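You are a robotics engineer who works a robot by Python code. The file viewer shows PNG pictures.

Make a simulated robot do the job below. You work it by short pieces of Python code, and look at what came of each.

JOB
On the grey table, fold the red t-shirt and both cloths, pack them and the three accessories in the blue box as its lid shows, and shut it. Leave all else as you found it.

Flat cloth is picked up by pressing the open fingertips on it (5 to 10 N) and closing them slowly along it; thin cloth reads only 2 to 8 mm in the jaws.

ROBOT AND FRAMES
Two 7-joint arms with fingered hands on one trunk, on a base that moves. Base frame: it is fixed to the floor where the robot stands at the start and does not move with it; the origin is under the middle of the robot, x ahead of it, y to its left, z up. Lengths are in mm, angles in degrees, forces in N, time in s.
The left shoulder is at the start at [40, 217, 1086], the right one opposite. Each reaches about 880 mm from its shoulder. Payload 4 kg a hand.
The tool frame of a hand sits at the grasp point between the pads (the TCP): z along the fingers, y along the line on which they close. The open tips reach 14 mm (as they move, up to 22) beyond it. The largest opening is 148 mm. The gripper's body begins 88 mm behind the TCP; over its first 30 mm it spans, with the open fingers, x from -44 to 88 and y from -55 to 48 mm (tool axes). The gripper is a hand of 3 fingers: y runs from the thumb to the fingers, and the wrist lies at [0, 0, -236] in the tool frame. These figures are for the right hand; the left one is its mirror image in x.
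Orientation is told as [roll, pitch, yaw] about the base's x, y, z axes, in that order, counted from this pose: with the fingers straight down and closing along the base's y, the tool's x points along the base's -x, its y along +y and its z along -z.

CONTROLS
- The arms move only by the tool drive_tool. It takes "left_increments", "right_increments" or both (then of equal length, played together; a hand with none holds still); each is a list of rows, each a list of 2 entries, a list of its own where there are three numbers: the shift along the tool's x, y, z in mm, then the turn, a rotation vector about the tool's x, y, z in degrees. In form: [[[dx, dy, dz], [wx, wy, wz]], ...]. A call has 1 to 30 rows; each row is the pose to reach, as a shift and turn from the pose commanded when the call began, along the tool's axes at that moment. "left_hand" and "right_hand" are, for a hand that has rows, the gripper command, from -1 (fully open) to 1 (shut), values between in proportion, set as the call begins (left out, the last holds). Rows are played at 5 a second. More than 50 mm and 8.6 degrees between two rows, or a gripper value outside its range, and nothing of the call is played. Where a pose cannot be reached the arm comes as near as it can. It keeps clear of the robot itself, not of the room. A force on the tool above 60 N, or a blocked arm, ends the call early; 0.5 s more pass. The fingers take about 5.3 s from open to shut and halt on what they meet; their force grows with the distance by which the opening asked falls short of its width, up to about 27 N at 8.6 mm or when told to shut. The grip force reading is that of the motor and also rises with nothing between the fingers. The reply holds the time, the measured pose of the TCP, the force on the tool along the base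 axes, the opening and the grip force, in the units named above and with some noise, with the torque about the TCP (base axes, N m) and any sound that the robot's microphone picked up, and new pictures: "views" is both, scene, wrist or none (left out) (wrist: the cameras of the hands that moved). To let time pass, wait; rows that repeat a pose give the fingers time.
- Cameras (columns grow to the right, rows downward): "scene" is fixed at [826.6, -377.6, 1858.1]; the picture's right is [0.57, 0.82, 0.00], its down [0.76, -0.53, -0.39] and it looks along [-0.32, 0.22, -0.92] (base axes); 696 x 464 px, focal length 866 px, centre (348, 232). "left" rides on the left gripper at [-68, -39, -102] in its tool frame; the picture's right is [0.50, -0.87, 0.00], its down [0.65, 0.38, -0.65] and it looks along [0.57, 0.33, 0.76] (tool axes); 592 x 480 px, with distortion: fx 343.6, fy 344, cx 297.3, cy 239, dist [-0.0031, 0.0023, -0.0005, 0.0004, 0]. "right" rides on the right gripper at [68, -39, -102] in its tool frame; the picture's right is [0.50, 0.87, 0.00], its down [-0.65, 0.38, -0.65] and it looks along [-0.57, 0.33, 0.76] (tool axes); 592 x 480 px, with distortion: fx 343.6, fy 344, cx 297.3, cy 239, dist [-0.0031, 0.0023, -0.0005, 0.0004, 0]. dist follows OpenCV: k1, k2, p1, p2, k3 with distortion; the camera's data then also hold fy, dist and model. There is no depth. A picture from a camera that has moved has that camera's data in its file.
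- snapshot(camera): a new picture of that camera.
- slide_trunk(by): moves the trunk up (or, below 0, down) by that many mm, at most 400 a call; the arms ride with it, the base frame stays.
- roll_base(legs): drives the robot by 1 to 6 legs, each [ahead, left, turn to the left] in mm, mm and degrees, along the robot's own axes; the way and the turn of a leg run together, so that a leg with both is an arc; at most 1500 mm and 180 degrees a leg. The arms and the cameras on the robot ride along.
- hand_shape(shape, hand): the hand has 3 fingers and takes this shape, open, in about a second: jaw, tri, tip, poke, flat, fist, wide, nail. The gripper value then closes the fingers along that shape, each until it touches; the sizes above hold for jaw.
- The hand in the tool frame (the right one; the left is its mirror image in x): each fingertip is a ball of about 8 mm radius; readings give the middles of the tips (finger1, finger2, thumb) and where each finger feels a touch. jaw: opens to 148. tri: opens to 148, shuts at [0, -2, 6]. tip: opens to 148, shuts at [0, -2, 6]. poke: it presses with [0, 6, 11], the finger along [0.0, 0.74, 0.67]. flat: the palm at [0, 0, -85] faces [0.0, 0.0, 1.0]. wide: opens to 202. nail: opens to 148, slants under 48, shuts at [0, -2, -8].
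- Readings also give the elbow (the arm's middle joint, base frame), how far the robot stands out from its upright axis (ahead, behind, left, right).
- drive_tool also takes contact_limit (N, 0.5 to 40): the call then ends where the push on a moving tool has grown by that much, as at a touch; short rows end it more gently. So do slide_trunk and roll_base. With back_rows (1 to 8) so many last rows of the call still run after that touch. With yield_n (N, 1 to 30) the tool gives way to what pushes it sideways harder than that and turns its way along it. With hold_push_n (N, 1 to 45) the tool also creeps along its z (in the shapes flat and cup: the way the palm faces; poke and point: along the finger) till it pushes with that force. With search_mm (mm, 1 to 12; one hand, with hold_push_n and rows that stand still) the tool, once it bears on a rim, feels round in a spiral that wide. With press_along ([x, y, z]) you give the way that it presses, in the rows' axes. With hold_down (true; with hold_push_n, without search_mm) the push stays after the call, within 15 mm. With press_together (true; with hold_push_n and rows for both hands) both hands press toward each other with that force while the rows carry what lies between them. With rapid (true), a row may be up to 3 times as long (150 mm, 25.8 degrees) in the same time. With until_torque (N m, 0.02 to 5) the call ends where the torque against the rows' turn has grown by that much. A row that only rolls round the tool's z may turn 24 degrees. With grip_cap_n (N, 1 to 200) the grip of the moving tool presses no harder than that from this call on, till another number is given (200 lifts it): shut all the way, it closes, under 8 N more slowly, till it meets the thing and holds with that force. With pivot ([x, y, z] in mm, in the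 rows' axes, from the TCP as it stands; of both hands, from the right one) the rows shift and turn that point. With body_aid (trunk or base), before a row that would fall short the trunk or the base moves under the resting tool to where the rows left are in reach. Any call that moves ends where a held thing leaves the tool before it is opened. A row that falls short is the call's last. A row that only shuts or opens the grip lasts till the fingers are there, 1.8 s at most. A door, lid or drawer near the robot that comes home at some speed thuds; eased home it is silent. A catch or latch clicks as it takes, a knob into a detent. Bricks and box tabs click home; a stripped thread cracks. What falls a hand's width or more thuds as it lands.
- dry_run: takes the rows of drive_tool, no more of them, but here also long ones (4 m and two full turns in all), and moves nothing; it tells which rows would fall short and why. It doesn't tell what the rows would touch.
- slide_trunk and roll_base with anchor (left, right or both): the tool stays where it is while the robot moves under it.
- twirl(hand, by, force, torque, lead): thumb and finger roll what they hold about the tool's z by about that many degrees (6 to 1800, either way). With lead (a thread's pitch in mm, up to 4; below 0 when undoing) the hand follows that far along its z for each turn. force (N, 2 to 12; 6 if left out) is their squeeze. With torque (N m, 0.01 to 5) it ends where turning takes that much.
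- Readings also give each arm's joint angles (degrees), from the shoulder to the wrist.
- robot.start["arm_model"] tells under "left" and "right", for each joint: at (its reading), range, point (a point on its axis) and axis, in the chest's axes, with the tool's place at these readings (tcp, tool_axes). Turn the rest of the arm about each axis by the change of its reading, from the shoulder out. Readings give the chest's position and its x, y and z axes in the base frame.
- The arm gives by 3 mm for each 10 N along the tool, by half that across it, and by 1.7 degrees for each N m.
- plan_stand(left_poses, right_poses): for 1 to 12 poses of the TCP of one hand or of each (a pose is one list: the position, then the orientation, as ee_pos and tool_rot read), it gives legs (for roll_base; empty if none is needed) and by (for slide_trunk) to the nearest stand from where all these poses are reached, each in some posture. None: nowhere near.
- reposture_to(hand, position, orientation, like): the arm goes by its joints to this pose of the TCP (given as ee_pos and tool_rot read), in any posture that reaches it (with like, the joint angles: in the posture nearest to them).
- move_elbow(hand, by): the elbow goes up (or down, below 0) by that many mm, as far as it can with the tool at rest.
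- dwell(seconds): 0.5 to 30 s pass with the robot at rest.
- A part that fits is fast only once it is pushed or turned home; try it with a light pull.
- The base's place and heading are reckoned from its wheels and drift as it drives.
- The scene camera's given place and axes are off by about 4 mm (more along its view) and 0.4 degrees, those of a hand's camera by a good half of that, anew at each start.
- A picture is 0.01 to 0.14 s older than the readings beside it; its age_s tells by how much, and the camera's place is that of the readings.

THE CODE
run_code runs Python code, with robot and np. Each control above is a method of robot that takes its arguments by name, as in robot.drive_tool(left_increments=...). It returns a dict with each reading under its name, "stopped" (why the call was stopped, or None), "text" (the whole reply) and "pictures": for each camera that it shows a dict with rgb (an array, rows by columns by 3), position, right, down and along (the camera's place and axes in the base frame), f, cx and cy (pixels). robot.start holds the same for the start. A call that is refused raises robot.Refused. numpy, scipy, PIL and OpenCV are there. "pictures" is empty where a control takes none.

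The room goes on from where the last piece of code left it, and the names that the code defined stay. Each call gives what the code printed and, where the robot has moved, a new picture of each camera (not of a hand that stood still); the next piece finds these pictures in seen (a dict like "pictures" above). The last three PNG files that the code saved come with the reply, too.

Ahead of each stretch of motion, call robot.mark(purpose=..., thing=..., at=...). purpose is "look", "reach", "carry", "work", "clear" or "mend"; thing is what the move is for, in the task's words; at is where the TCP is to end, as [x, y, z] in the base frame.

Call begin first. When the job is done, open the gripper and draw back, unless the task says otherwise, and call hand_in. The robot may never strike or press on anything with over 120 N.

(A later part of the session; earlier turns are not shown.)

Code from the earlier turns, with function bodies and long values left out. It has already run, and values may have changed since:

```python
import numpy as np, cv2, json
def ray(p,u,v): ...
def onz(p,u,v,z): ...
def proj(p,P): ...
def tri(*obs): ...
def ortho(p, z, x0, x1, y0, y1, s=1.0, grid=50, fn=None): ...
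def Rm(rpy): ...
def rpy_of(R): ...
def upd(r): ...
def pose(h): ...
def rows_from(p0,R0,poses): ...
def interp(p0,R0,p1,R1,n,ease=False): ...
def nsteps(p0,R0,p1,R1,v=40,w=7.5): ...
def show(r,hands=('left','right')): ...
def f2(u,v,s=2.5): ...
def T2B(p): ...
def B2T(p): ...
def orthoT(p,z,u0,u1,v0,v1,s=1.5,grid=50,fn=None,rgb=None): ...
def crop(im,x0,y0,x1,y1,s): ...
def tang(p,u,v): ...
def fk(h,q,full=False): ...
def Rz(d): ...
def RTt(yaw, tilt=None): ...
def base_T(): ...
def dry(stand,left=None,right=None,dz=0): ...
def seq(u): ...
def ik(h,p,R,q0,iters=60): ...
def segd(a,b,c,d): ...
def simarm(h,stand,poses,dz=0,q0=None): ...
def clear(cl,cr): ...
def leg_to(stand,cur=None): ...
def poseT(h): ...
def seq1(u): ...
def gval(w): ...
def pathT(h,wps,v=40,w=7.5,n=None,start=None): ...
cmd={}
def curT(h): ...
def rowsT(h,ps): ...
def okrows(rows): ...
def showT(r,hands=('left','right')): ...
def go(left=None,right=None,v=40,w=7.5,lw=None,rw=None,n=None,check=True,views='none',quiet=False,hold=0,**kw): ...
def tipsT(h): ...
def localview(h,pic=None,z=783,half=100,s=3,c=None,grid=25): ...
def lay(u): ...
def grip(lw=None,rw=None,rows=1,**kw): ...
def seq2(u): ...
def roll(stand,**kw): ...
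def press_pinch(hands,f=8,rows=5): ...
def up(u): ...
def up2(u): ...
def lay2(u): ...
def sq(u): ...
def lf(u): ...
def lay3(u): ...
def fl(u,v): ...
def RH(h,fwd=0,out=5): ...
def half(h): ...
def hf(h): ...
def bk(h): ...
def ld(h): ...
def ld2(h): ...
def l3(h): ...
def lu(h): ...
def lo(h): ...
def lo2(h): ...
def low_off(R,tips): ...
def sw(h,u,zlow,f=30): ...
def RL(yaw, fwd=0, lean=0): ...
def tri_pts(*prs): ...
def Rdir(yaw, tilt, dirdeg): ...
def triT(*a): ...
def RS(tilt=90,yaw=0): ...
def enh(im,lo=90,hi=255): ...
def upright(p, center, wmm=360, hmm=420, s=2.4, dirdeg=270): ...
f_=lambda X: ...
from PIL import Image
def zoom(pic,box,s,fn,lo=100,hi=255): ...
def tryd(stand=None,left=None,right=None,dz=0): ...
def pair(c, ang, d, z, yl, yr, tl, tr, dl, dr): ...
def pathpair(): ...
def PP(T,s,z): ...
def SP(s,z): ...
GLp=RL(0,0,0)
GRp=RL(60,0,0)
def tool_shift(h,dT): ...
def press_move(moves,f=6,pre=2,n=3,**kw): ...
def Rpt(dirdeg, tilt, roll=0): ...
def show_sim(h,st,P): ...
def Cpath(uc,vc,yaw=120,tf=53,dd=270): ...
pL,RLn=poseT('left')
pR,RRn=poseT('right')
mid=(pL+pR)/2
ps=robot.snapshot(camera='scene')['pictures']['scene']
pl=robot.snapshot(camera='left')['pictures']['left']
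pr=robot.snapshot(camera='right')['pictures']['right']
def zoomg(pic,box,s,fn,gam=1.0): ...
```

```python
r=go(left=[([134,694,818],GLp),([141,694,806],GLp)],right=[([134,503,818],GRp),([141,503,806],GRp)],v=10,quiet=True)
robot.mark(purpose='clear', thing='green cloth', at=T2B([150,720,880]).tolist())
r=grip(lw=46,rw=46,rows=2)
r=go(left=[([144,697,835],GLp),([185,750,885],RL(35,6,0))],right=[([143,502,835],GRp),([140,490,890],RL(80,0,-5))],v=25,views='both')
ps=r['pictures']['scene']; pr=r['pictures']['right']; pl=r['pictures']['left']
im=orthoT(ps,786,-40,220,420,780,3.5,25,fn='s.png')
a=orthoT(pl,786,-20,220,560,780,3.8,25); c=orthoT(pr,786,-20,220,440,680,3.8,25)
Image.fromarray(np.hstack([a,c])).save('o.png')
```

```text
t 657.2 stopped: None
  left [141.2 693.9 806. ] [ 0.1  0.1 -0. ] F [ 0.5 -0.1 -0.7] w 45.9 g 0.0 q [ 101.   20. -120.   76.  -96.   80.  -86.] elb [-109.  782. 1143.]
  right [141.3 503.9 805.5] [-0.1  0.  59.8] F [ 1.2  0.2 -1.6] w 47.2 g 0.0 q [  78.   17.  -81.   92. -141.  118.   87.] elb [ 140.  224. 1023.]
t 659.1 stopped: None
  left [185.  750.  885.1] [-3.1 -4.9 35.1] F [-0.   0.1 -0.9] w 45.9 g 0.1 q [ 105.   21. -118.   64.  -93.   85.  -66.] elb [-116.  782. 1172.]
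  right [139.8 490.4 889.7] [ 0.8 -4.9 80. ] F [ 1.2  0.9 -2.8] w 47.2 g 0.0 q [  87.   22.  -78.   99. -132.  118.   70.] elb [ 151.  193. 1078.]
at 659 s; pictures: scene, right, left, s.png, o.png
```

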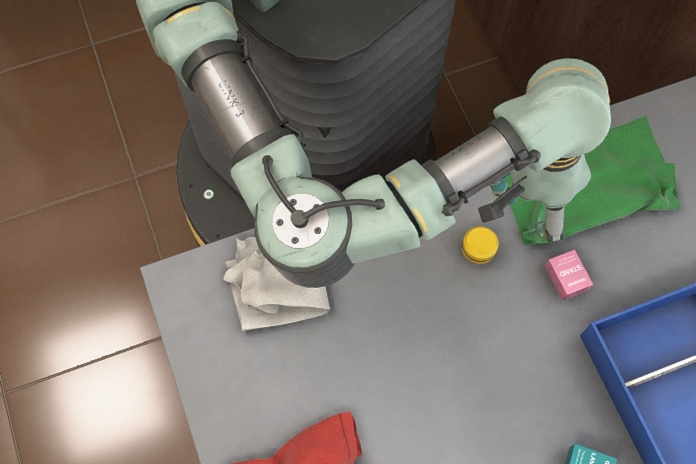

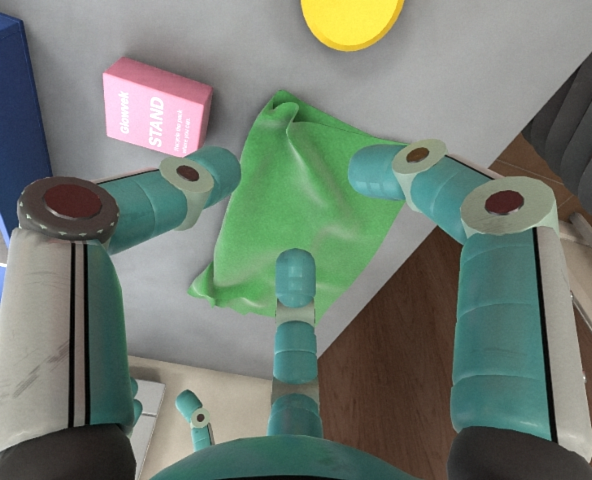

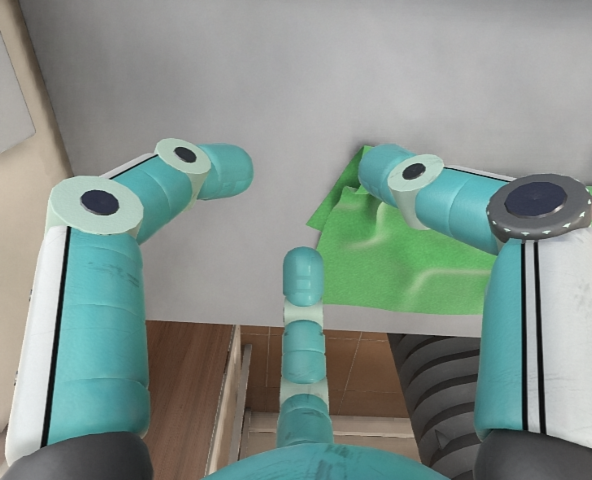

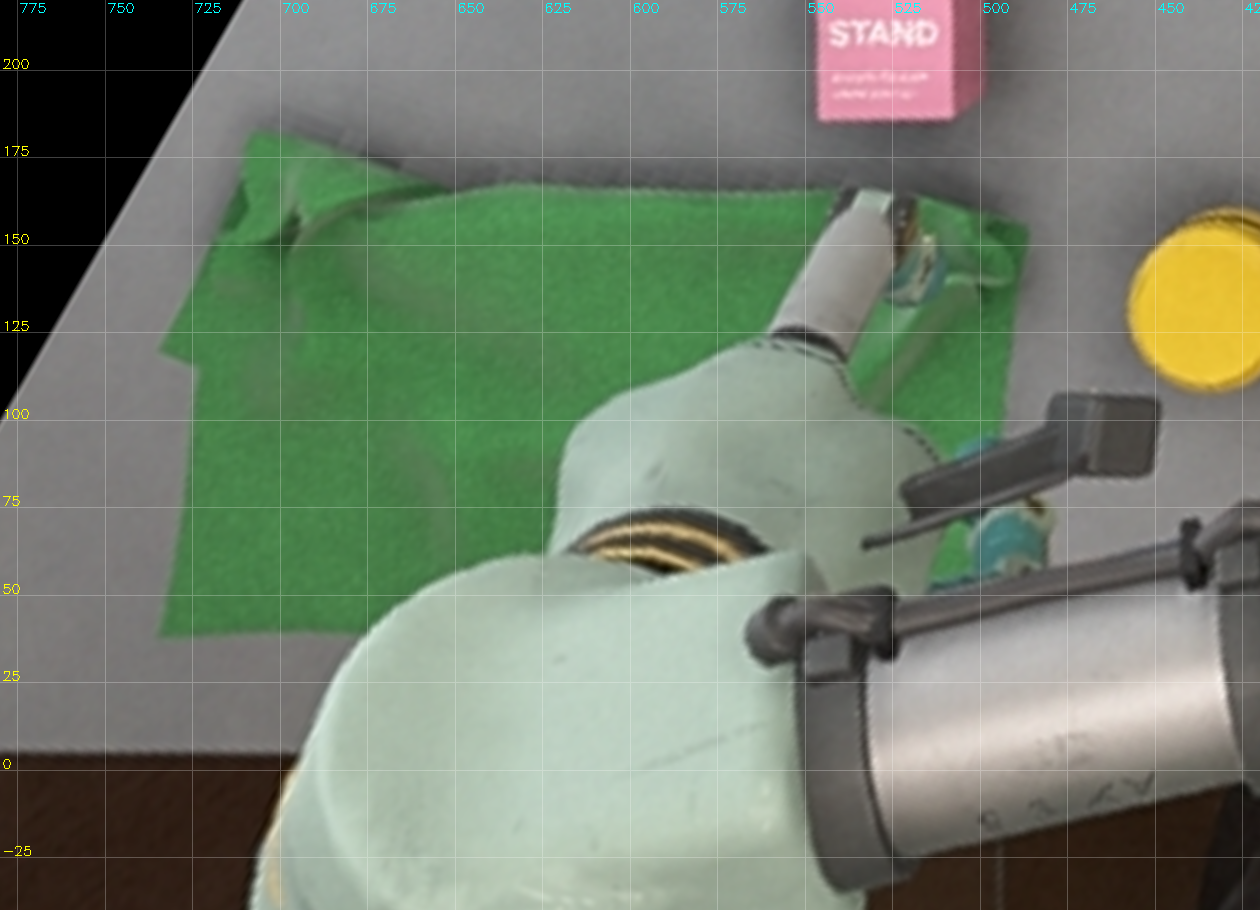

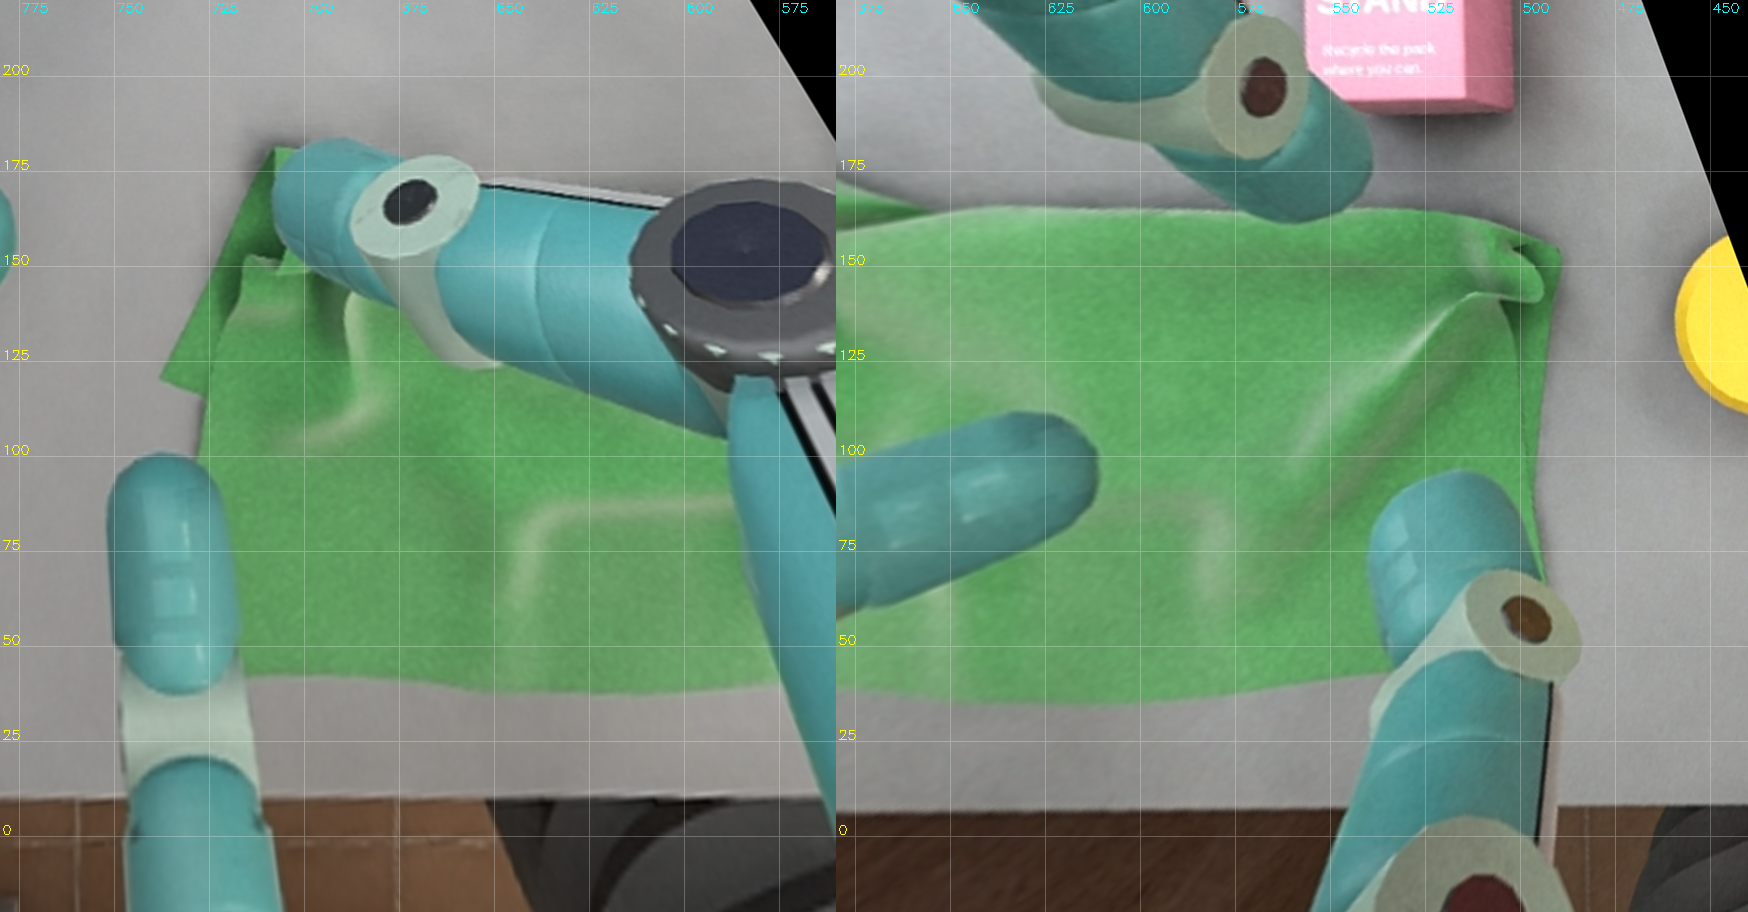

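```python
robot.mark(purpose='mend', thing='green cloth', at=T2B([52,724,797]).tolist())
GLc=RL(45,0,0); GRc=RL(135,0,0)
L=[([100,735,860],RL(40,3,0)),([52,724,828],GLc)]; R=[([90,495,865],RL(110,0,-2)),([54,502,828],GRc)]
o=simarm('left',tuple(base_T()),L); print([tuple(np.round(pts[1]).astype(int).tolist()) for q,err,pts in o])
r=go(left=L,right=R,lw=42,rw=42,v=28,views='wrist')
pr=r['pictures']['right']; pl=r['pictures']['left']
a=localview('left',pl,z=783,half=90,s=4.5); b=localview('right',pr,z=783,half=90,s=4.5)
Image.fromarray(np.hstack([a,b])).save('o.png')
```

```text
[(-162, 830, 1178), (-178, 845, 1167)]
t 661.5 stopped: None
  left [ 51.9 724.5 827.8] [ 0.  -0.2 45.1] F [ 0.7  0.1 -0.7] w 42.1 g 0.0 q [ 106.   35. -121.   99. -102.   80.  -33.] elb [-183.  843. 1168.]
  right [ 53.2 503.  827.5] [  0.1   0.  135.1] F [ 1.2 -0.  -1.9] w 41.9 g 0.0 q [  86.   15.  -90.  107. -130.  110.   35.] elb [ 143.  238. 1067.]
at 662 s; pictures: scene, right, left, o.png
```

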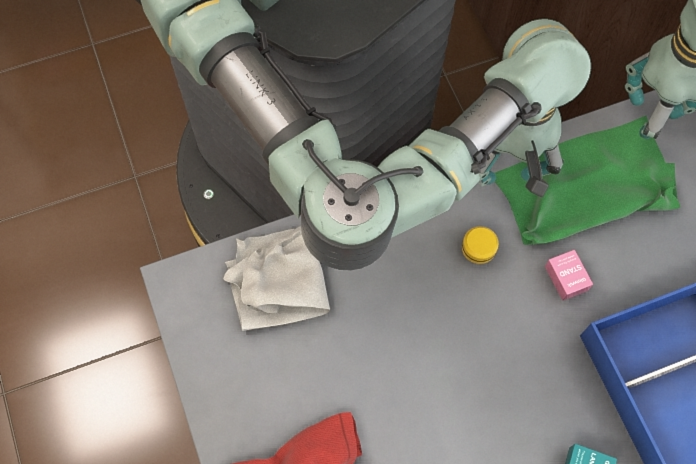

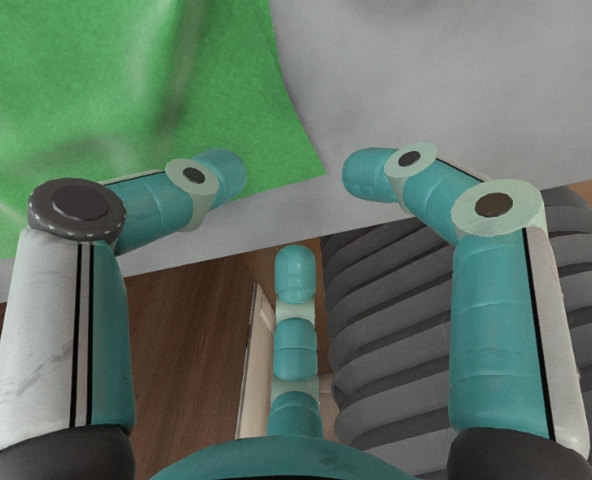

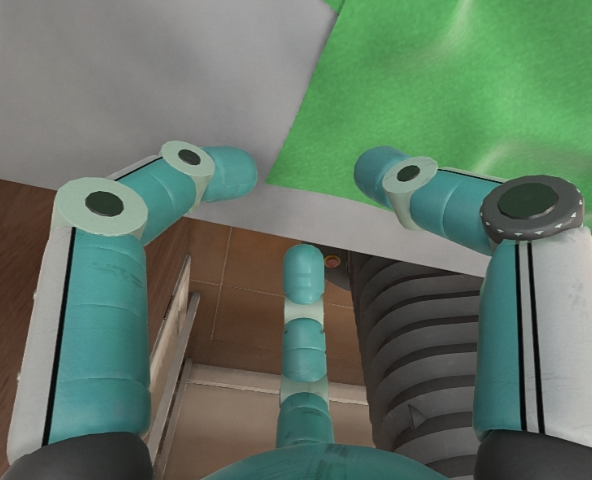

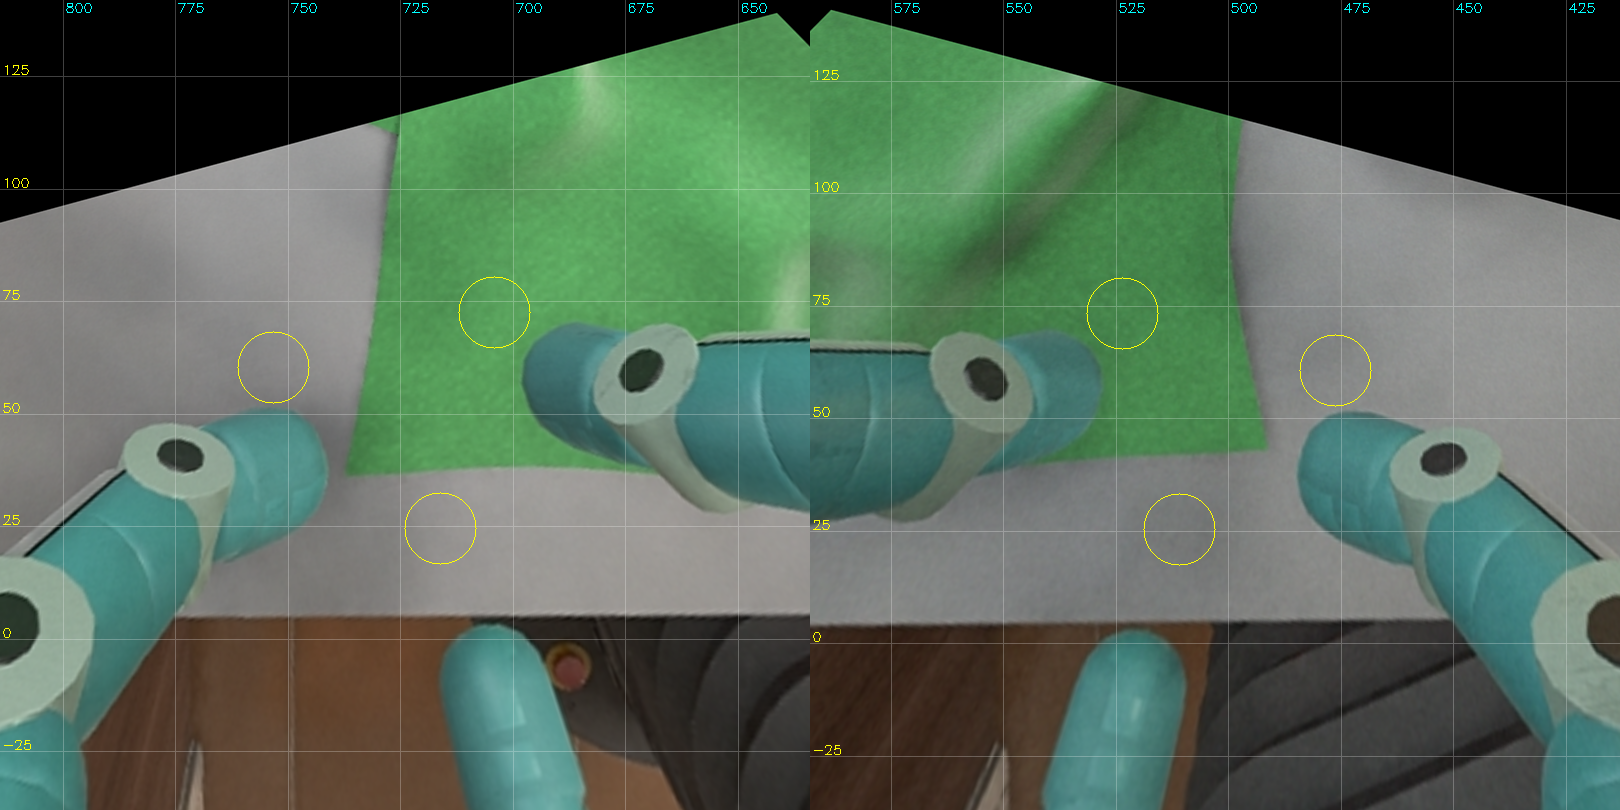

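```python
r=go(left=[([51,720,800],GLc)],right=[([56,508,800],GRc)],v=15,quiet=True)
r=press_move({'left':[0,-14,0],'right':[0,14,0]},f=6,pre=3,n=2)
r=press_pinch(['left','right'],f=7,rows=4)
r=go(left=[([56,703,835],GLc)],right=[([60,523,835],GRc)],v=18,views='both')
print(r['left_fingertips'],r['right_fingertips'])
```

```text
t 664.3 stopped: None
  left [ 51.4 707.4 795.2] [ 0.  -0.5 45.2] F [0.7 3.3 6.7] w 42.9 g 0.1 q [ 102.   33. -121.  100. -105.   77.  -28.] elb [-169.  838. 1147.]
  right [ 55.7 522.6 794.9] [  0.    0.2 135. ] F [ 1.1 -3.   8. ] w 42.4 g 0.0 q [  83.   12.  -92.  102. -132.  107.   35.] elb [ 136.  255. 1046.]
t 665.7 stopped: None
  left [ 51.2 706.7 795.5] [-0.2 -0.2 45.1] F [1.  2.  6.7] w 41.0 g 0.0 q [ 102.   33. -120.  100. -105.   77.  -28.] elb [-170.  839. 1147.]
  right [ 55.5 523.5 795.4] [ -0.4  -0.1 135.1] F [ 1.2 -1.4  8.1] w 41.3 g 0.0 q [  83.   12.  -92.  102. -132.  107.   35.] elb [ 136.  254. 1046.]
t 668.7 stopped: None
  left [ 51.3 706.  796.1] [ 0.  -0.3 45.1] F [-0.4  0.4  6.1] w 0.0 g 26.5 q [ 102.   33. -120.  100. -105.   77.  -28.] elb [-169.  838. 1148.]
  right [ 55.7 523.9 795.6] [ -0.1  -0.1 135.1] F [1.4 1.1 6.8] w 0.8 g 26.9 q [  83.   12.  -92.  102. -132.  107.   35.] elb [ 136.  254. 1046.]
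[[[-7.5, 3.6, 6.5], [7.2, 4.5, 7.0], [0.2, -8.8, 6.2]], [[7.6, 5.5, 6.2], [-8.7, 6.7, 7.2], [-0.2, -6.7, 6.1]]]
t 669.9 stopped: None
  left [ 56.1 703.3 832. ] [-0.2  0.4 44.6] F [ 0.6  0.9 -0.6] w 0.0 g 26.5 q [ 106.   33. -119.   99. -102.   80.  -31.] elb [-173.  836. 1169.]
  right [ 60.2 522.2 831.1] [  0.1   0.  135.1] F [ 1.1  0.2 -2.4] w 0.8 g 26.8 q [  87.   13.  -90.  102. -129.  109.   33.] elb [ 139.  253. 1072.]
[[-7.5, 3.6, 6.5], [7.2, 4.5, 7.0], [0.2, -8.8, 6.2]] [[7.6, 5.5, 6.2], [-8.7, 6.7, 7.2], [0.0, -7.6, 4.3]]
at 670 s; pictures: scene, right, left
```

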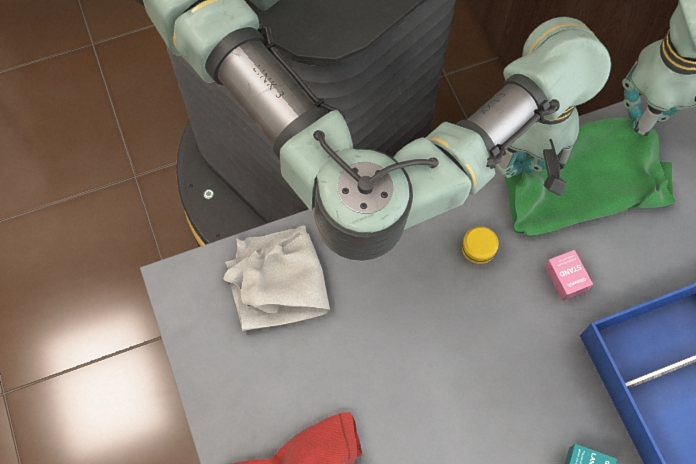

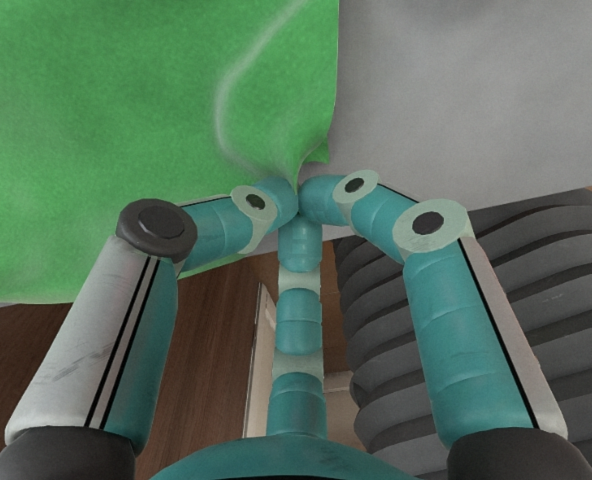

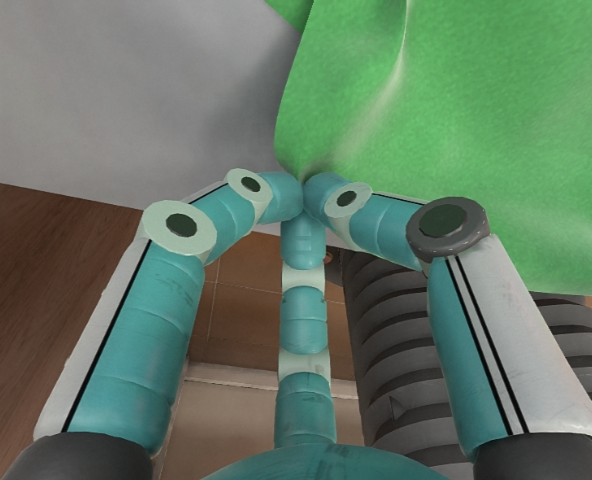

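```python
robot.mark(purpose='work', thing='green cloth', at=T2B([20,690,1035]).tolist())
GLh=RL(45,8,0); GRh=RL(135,8,0)
L=[([95,700,900],GLc),([100,696,980],GLh),([80,692,1040],GLh),([14,690,1036],GLh)]
R=[([97,512,900],GRc),([100,506,980],GRh),([80,502,1040],GRh),([14,500,1036],GRh)]
o=simarm('left',tuple(base_T()),L); print([tuple(np.round(pts[1]).astype(int).tolist()) for q,err,pts in o])
print(str(tryd(left=L,right=R))[:400])
```

```text
[(-152, 813, 1203), (-182, 818, 1243), (-205, 813, 1276), (-254, 841, 1277)]
every row is in reach
at 670 s; pictures: scene
```

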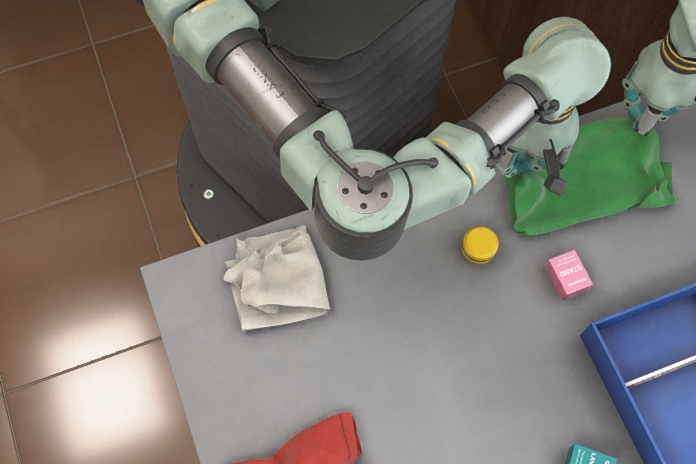

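```python
L2=[(p,GLc) for p,_ in L]; R2=[(p,GRc) for p,_ in R]
if 'every' in str(tryd(left=L2,right=R2)): L,R=L2,R2; print('vertical')
r=go(left=L,right=R,v=30,views='both')
print(r['left_fingertips'],r['right_fingertips'])
```

```text
vertical
t 672.8 stopped: None
  left [  15.8  690.8 1033.3] [-0.1  0.4 44.7] F [ 0.4 -1.5 -1. ] w 0.0 g 27.2 q [ 129.   35. -114.  101.  -91.  102.  -43.] elb [-233.  823. 1281.]
  right [  14.5  500.  1031.9] [  0.1   0.  135.1] F [ 1.   2.4 -1.9] w 0.8 g 27.1 q [ 108.   12.  -78.  105. -112.  124.   31.] elb [ 121.  248. 1211.]
[[-7.5, 3.6, 6.5], [7.2, 4.5, 7.0], [0.2, -8.8, 6.2]] [[7.6, 5.5, 6.2], [-8.7, 6.7, 7.2], [0.4, -7.5, 5.9]]
at 673 s; pictures: scene, right, left
```

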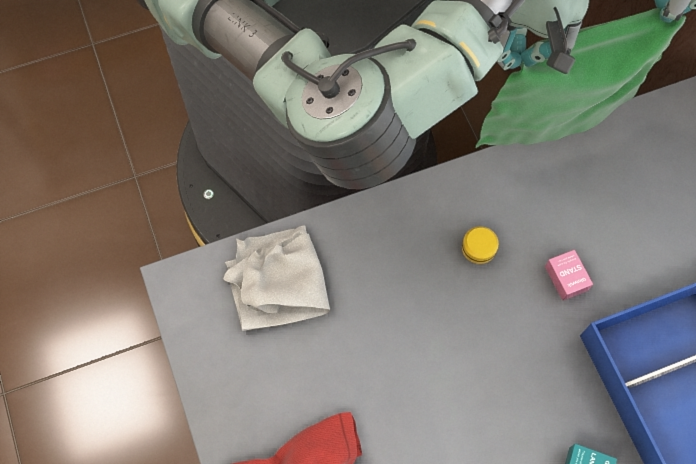

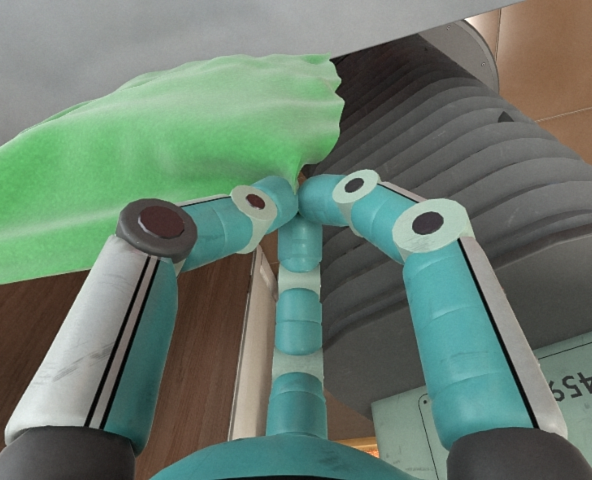

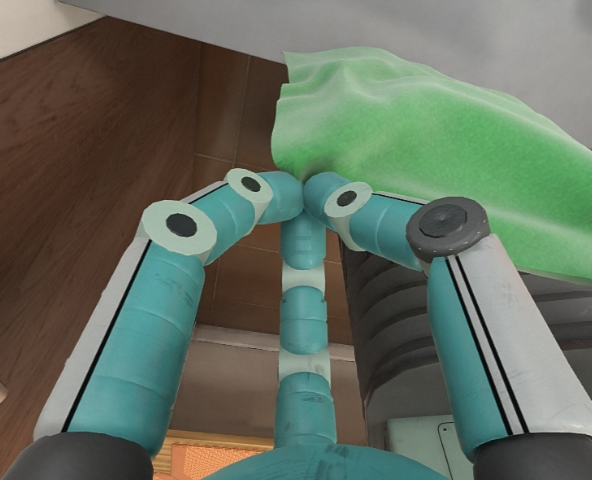

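```python
ps=r['pictures']['scene']; pr=r['pictures']['right']; pl=r['pictures']['left']
print(triT((pr,329,54),(ps,477,148)))
for z in (790,800,810): print(z,B2T(onz(ps,560,138,z)),B2T(onz(ps,600,122,z)),B2T(onz(pl,283,52,z)),B2T(onz(pl,380,47,z)))
P=[([-20,670,1036],GLc),([-36,660,1036],GLc),([-36,660,985],GLc),([30,670,985],GLc)]
o=simarm('left',tuple(base_T()),P); print([tuple(np.round(pts[1]).astype(int).tolist()) for q,err,pts in o])
print(str(tryd(left=P,right=[([p[0],p[1]-189,p[2]],GRc) for p,_ in P]))[:300])
```

```text
(array([ 18. , 473.3, 828. ]), [0.7, 0.7])
790 [ 29.2 602.1 790. ] [ 26.4 666.4 790. ] [ 14.4 702.4 790. ] [ 40.2 619.3 790. ]
800 [ 33.4 597.5 800. ] [ 30.7 661.2 800. ] [ 16.7 702.6 800. ] [ 41.7 622.  800. ]
810 [ 37.6 592.9 810. ] [ 34.9 656.  810. ] [ 18.9 702.9 810. ] [ 43.2 624.6 810. ]
[(-247, 832, 1285), (-254, 834, 1286), (-242, 845, 1261), (-201, 822, 1258)]
every row is in reach
at 675 s; pictures: scene
```

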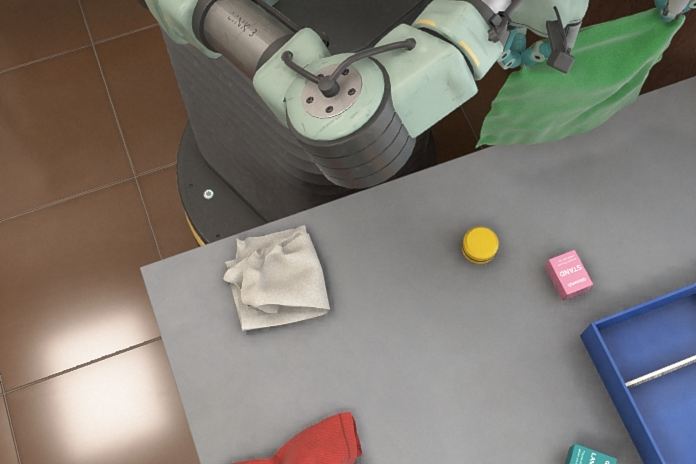

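```python
robot.mark(purpose='work', thing='green cloth', at=T2B([148,700,890]).tolist())
P=[([-22,672,1025],GLc),([-27,666,990],GLc),([-24,666,958],GLc),([25,680,950],GLc),([85,694,925],GLc),([146,700,890],GLc)]
r=go(left=P,right=[([p[0],p[1]-189,p[2]],GRc) for p,_ in P],v=24,views='both')
ps=r['pictures']['scene']; pr=r['pictures']['right']; pl=r['pictures']['left']
im=orthoT(ps,783,-40,220,420,780,3.5,25,fn='s.png')
a=orthoT(pl,782,-20,220,560,780,3.8,25); c=orthoT(pr,782,-20,220,440,680,3.8,25)
Image.fromarray(np.hstack([a,c])).save('o.png')
```

```text
t 678.1 stopped: None
  left [146.3 699.7 886.8] [ 0.2  0.4 44.7] F [-0.  -2.1 -0.6] w 0.0 g 26.9 q [ 108.   20. -117.   74.  -94.   90.  -49.] elb [-118.  779. 1186.]
  right [145.4 509.7 890.3] [  0.1   0.  134.6] F [ 1.   2.1 -1.4] w 0.8 g 27.1 q [  95.   17.  -91.   90. -121.  110.   17.] elb [ 144.  228. 1123.]
at 678 s; pictures: scene, right, left, s.png, o.png
```

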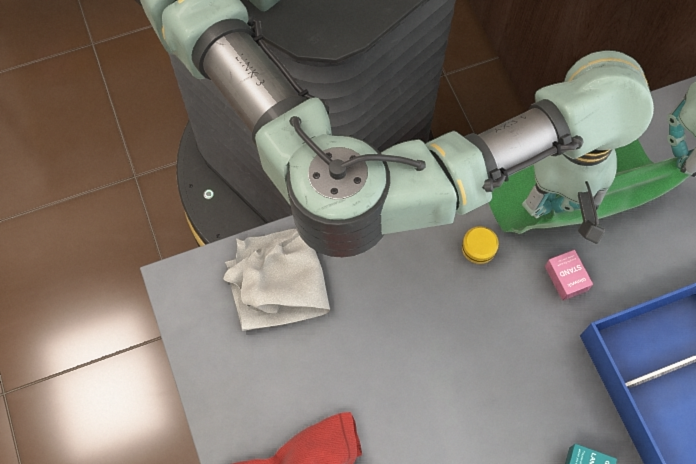

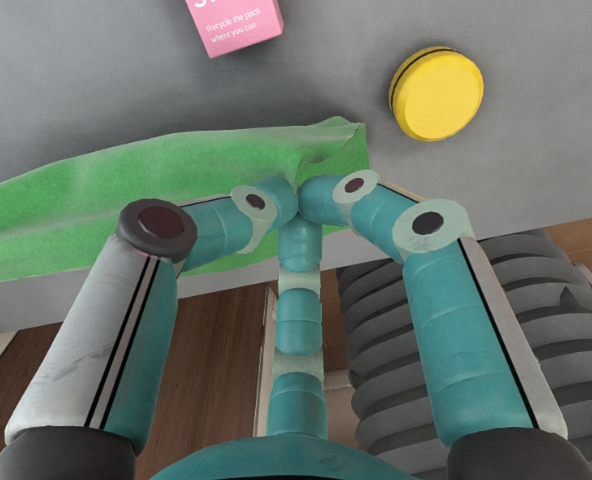

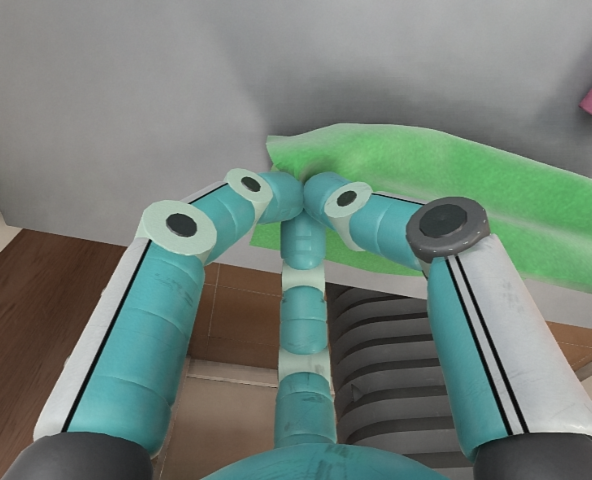

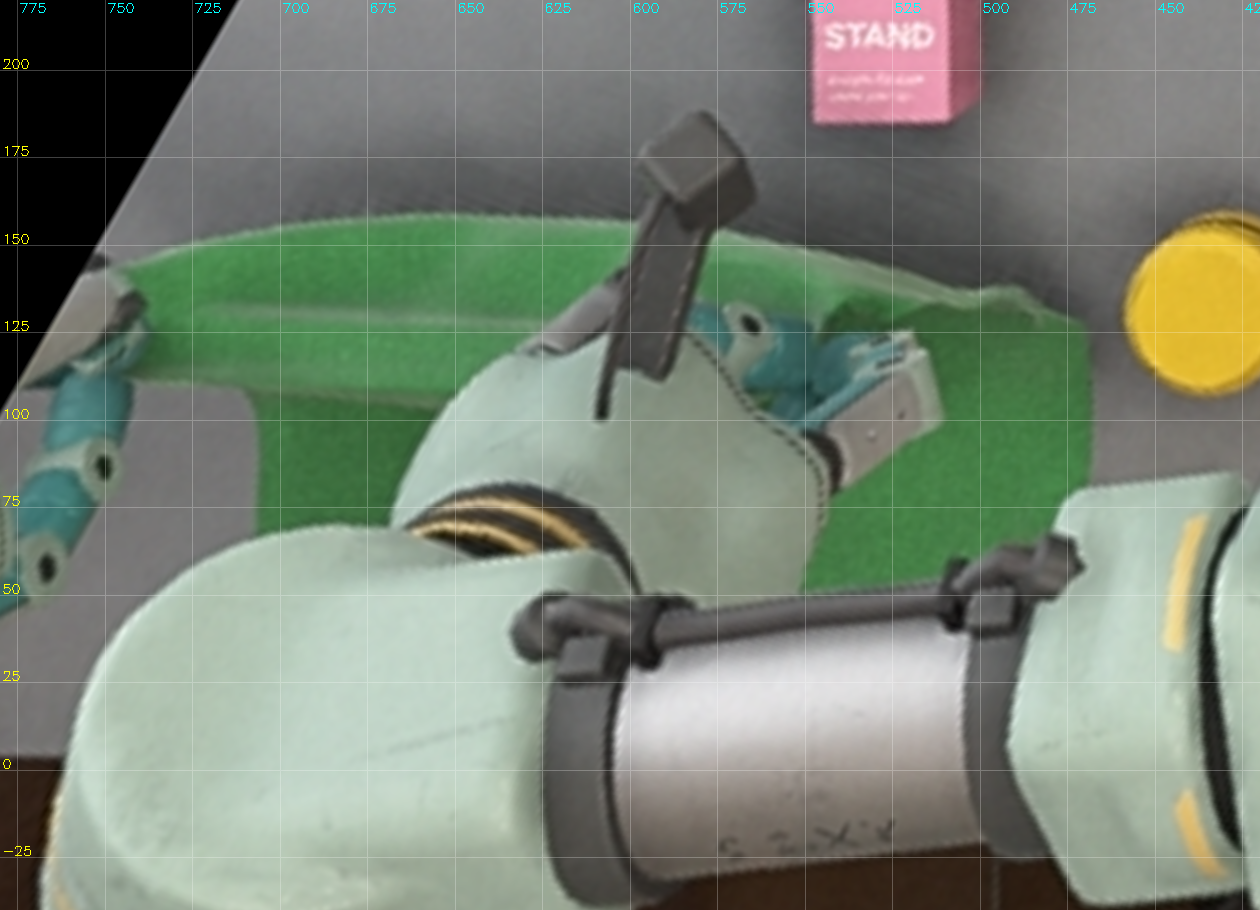

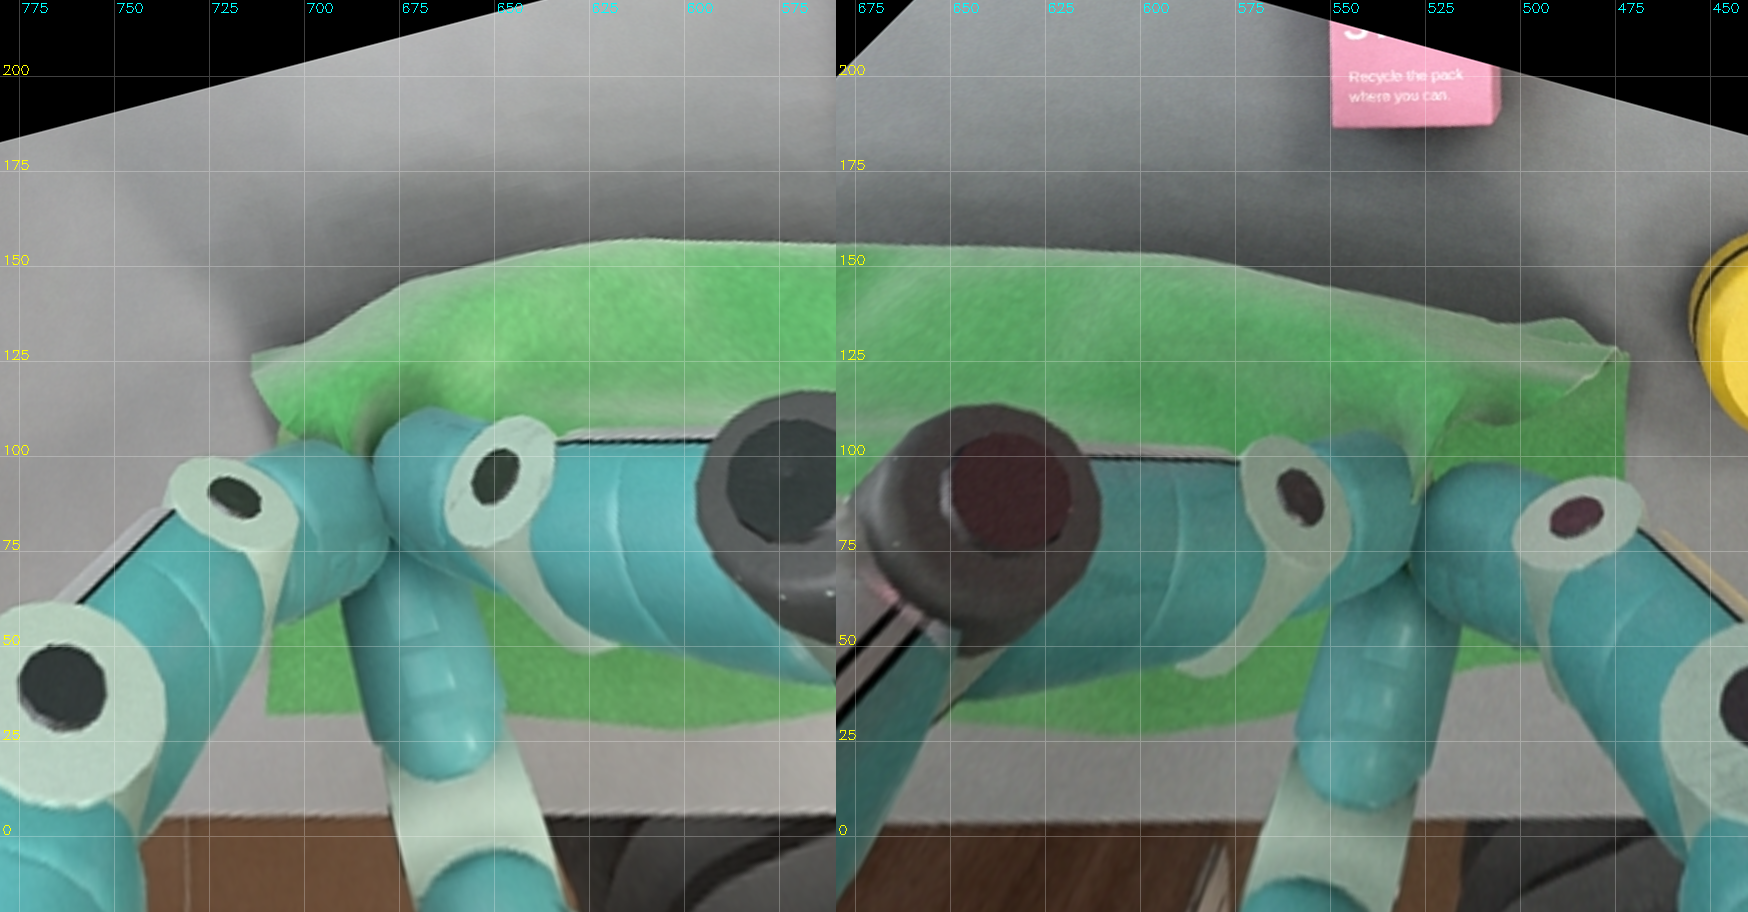

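```python
robot.mark(purpose='work', thing='green cloth', at=T2B([54,680,810]).tolist())
PL=[([112,692,880],GLc),([82,685,856],GLc),([64,681,830],GLc),([57,680,814],GLc)]
PR=[([116,504,880],GRc),([87,497,856],GRc),([70,493,830],GRc),([63,492,814],GRc)]
r=go(left=PL,right=PR,v=14,views='both')
ps=r['pictures']['scene']; pr=r['pictures']['right']; pl=r['pictures']['left']
im=orthoT(ps,785,-40,220,420,780,3.5,25,fn='s.png')
a=orthoT(pl,783,-20,220,560,780,3.8,25); c=orthoT(pr,783,-20,220,440,680,3.8,25)
Image.fromarray(np.hstack([a,c])).save('o.png')
```

```text
t 680.7 stopped: None
  left [ 56.8 680.  810.7] [ 0.1  0.3 44.7] F [0.5 0.4 0.4] w 0.0 g 27.1 q [ 103.   30. -119.  101. -104.   79.  -26.] elb [-157.  827. 1156.]
  right [ 63.  491.4 814.5] [  0.    0.  134.6] F [ 1.4  1.2 -1.6] w 0.8 g 27.4 q [  85.   17.  -91.  108. -130.  108.   35.] elb [ 145.  224. 1061.]
at 681 s; pictures: scene, right, left, s.png, o.png
```

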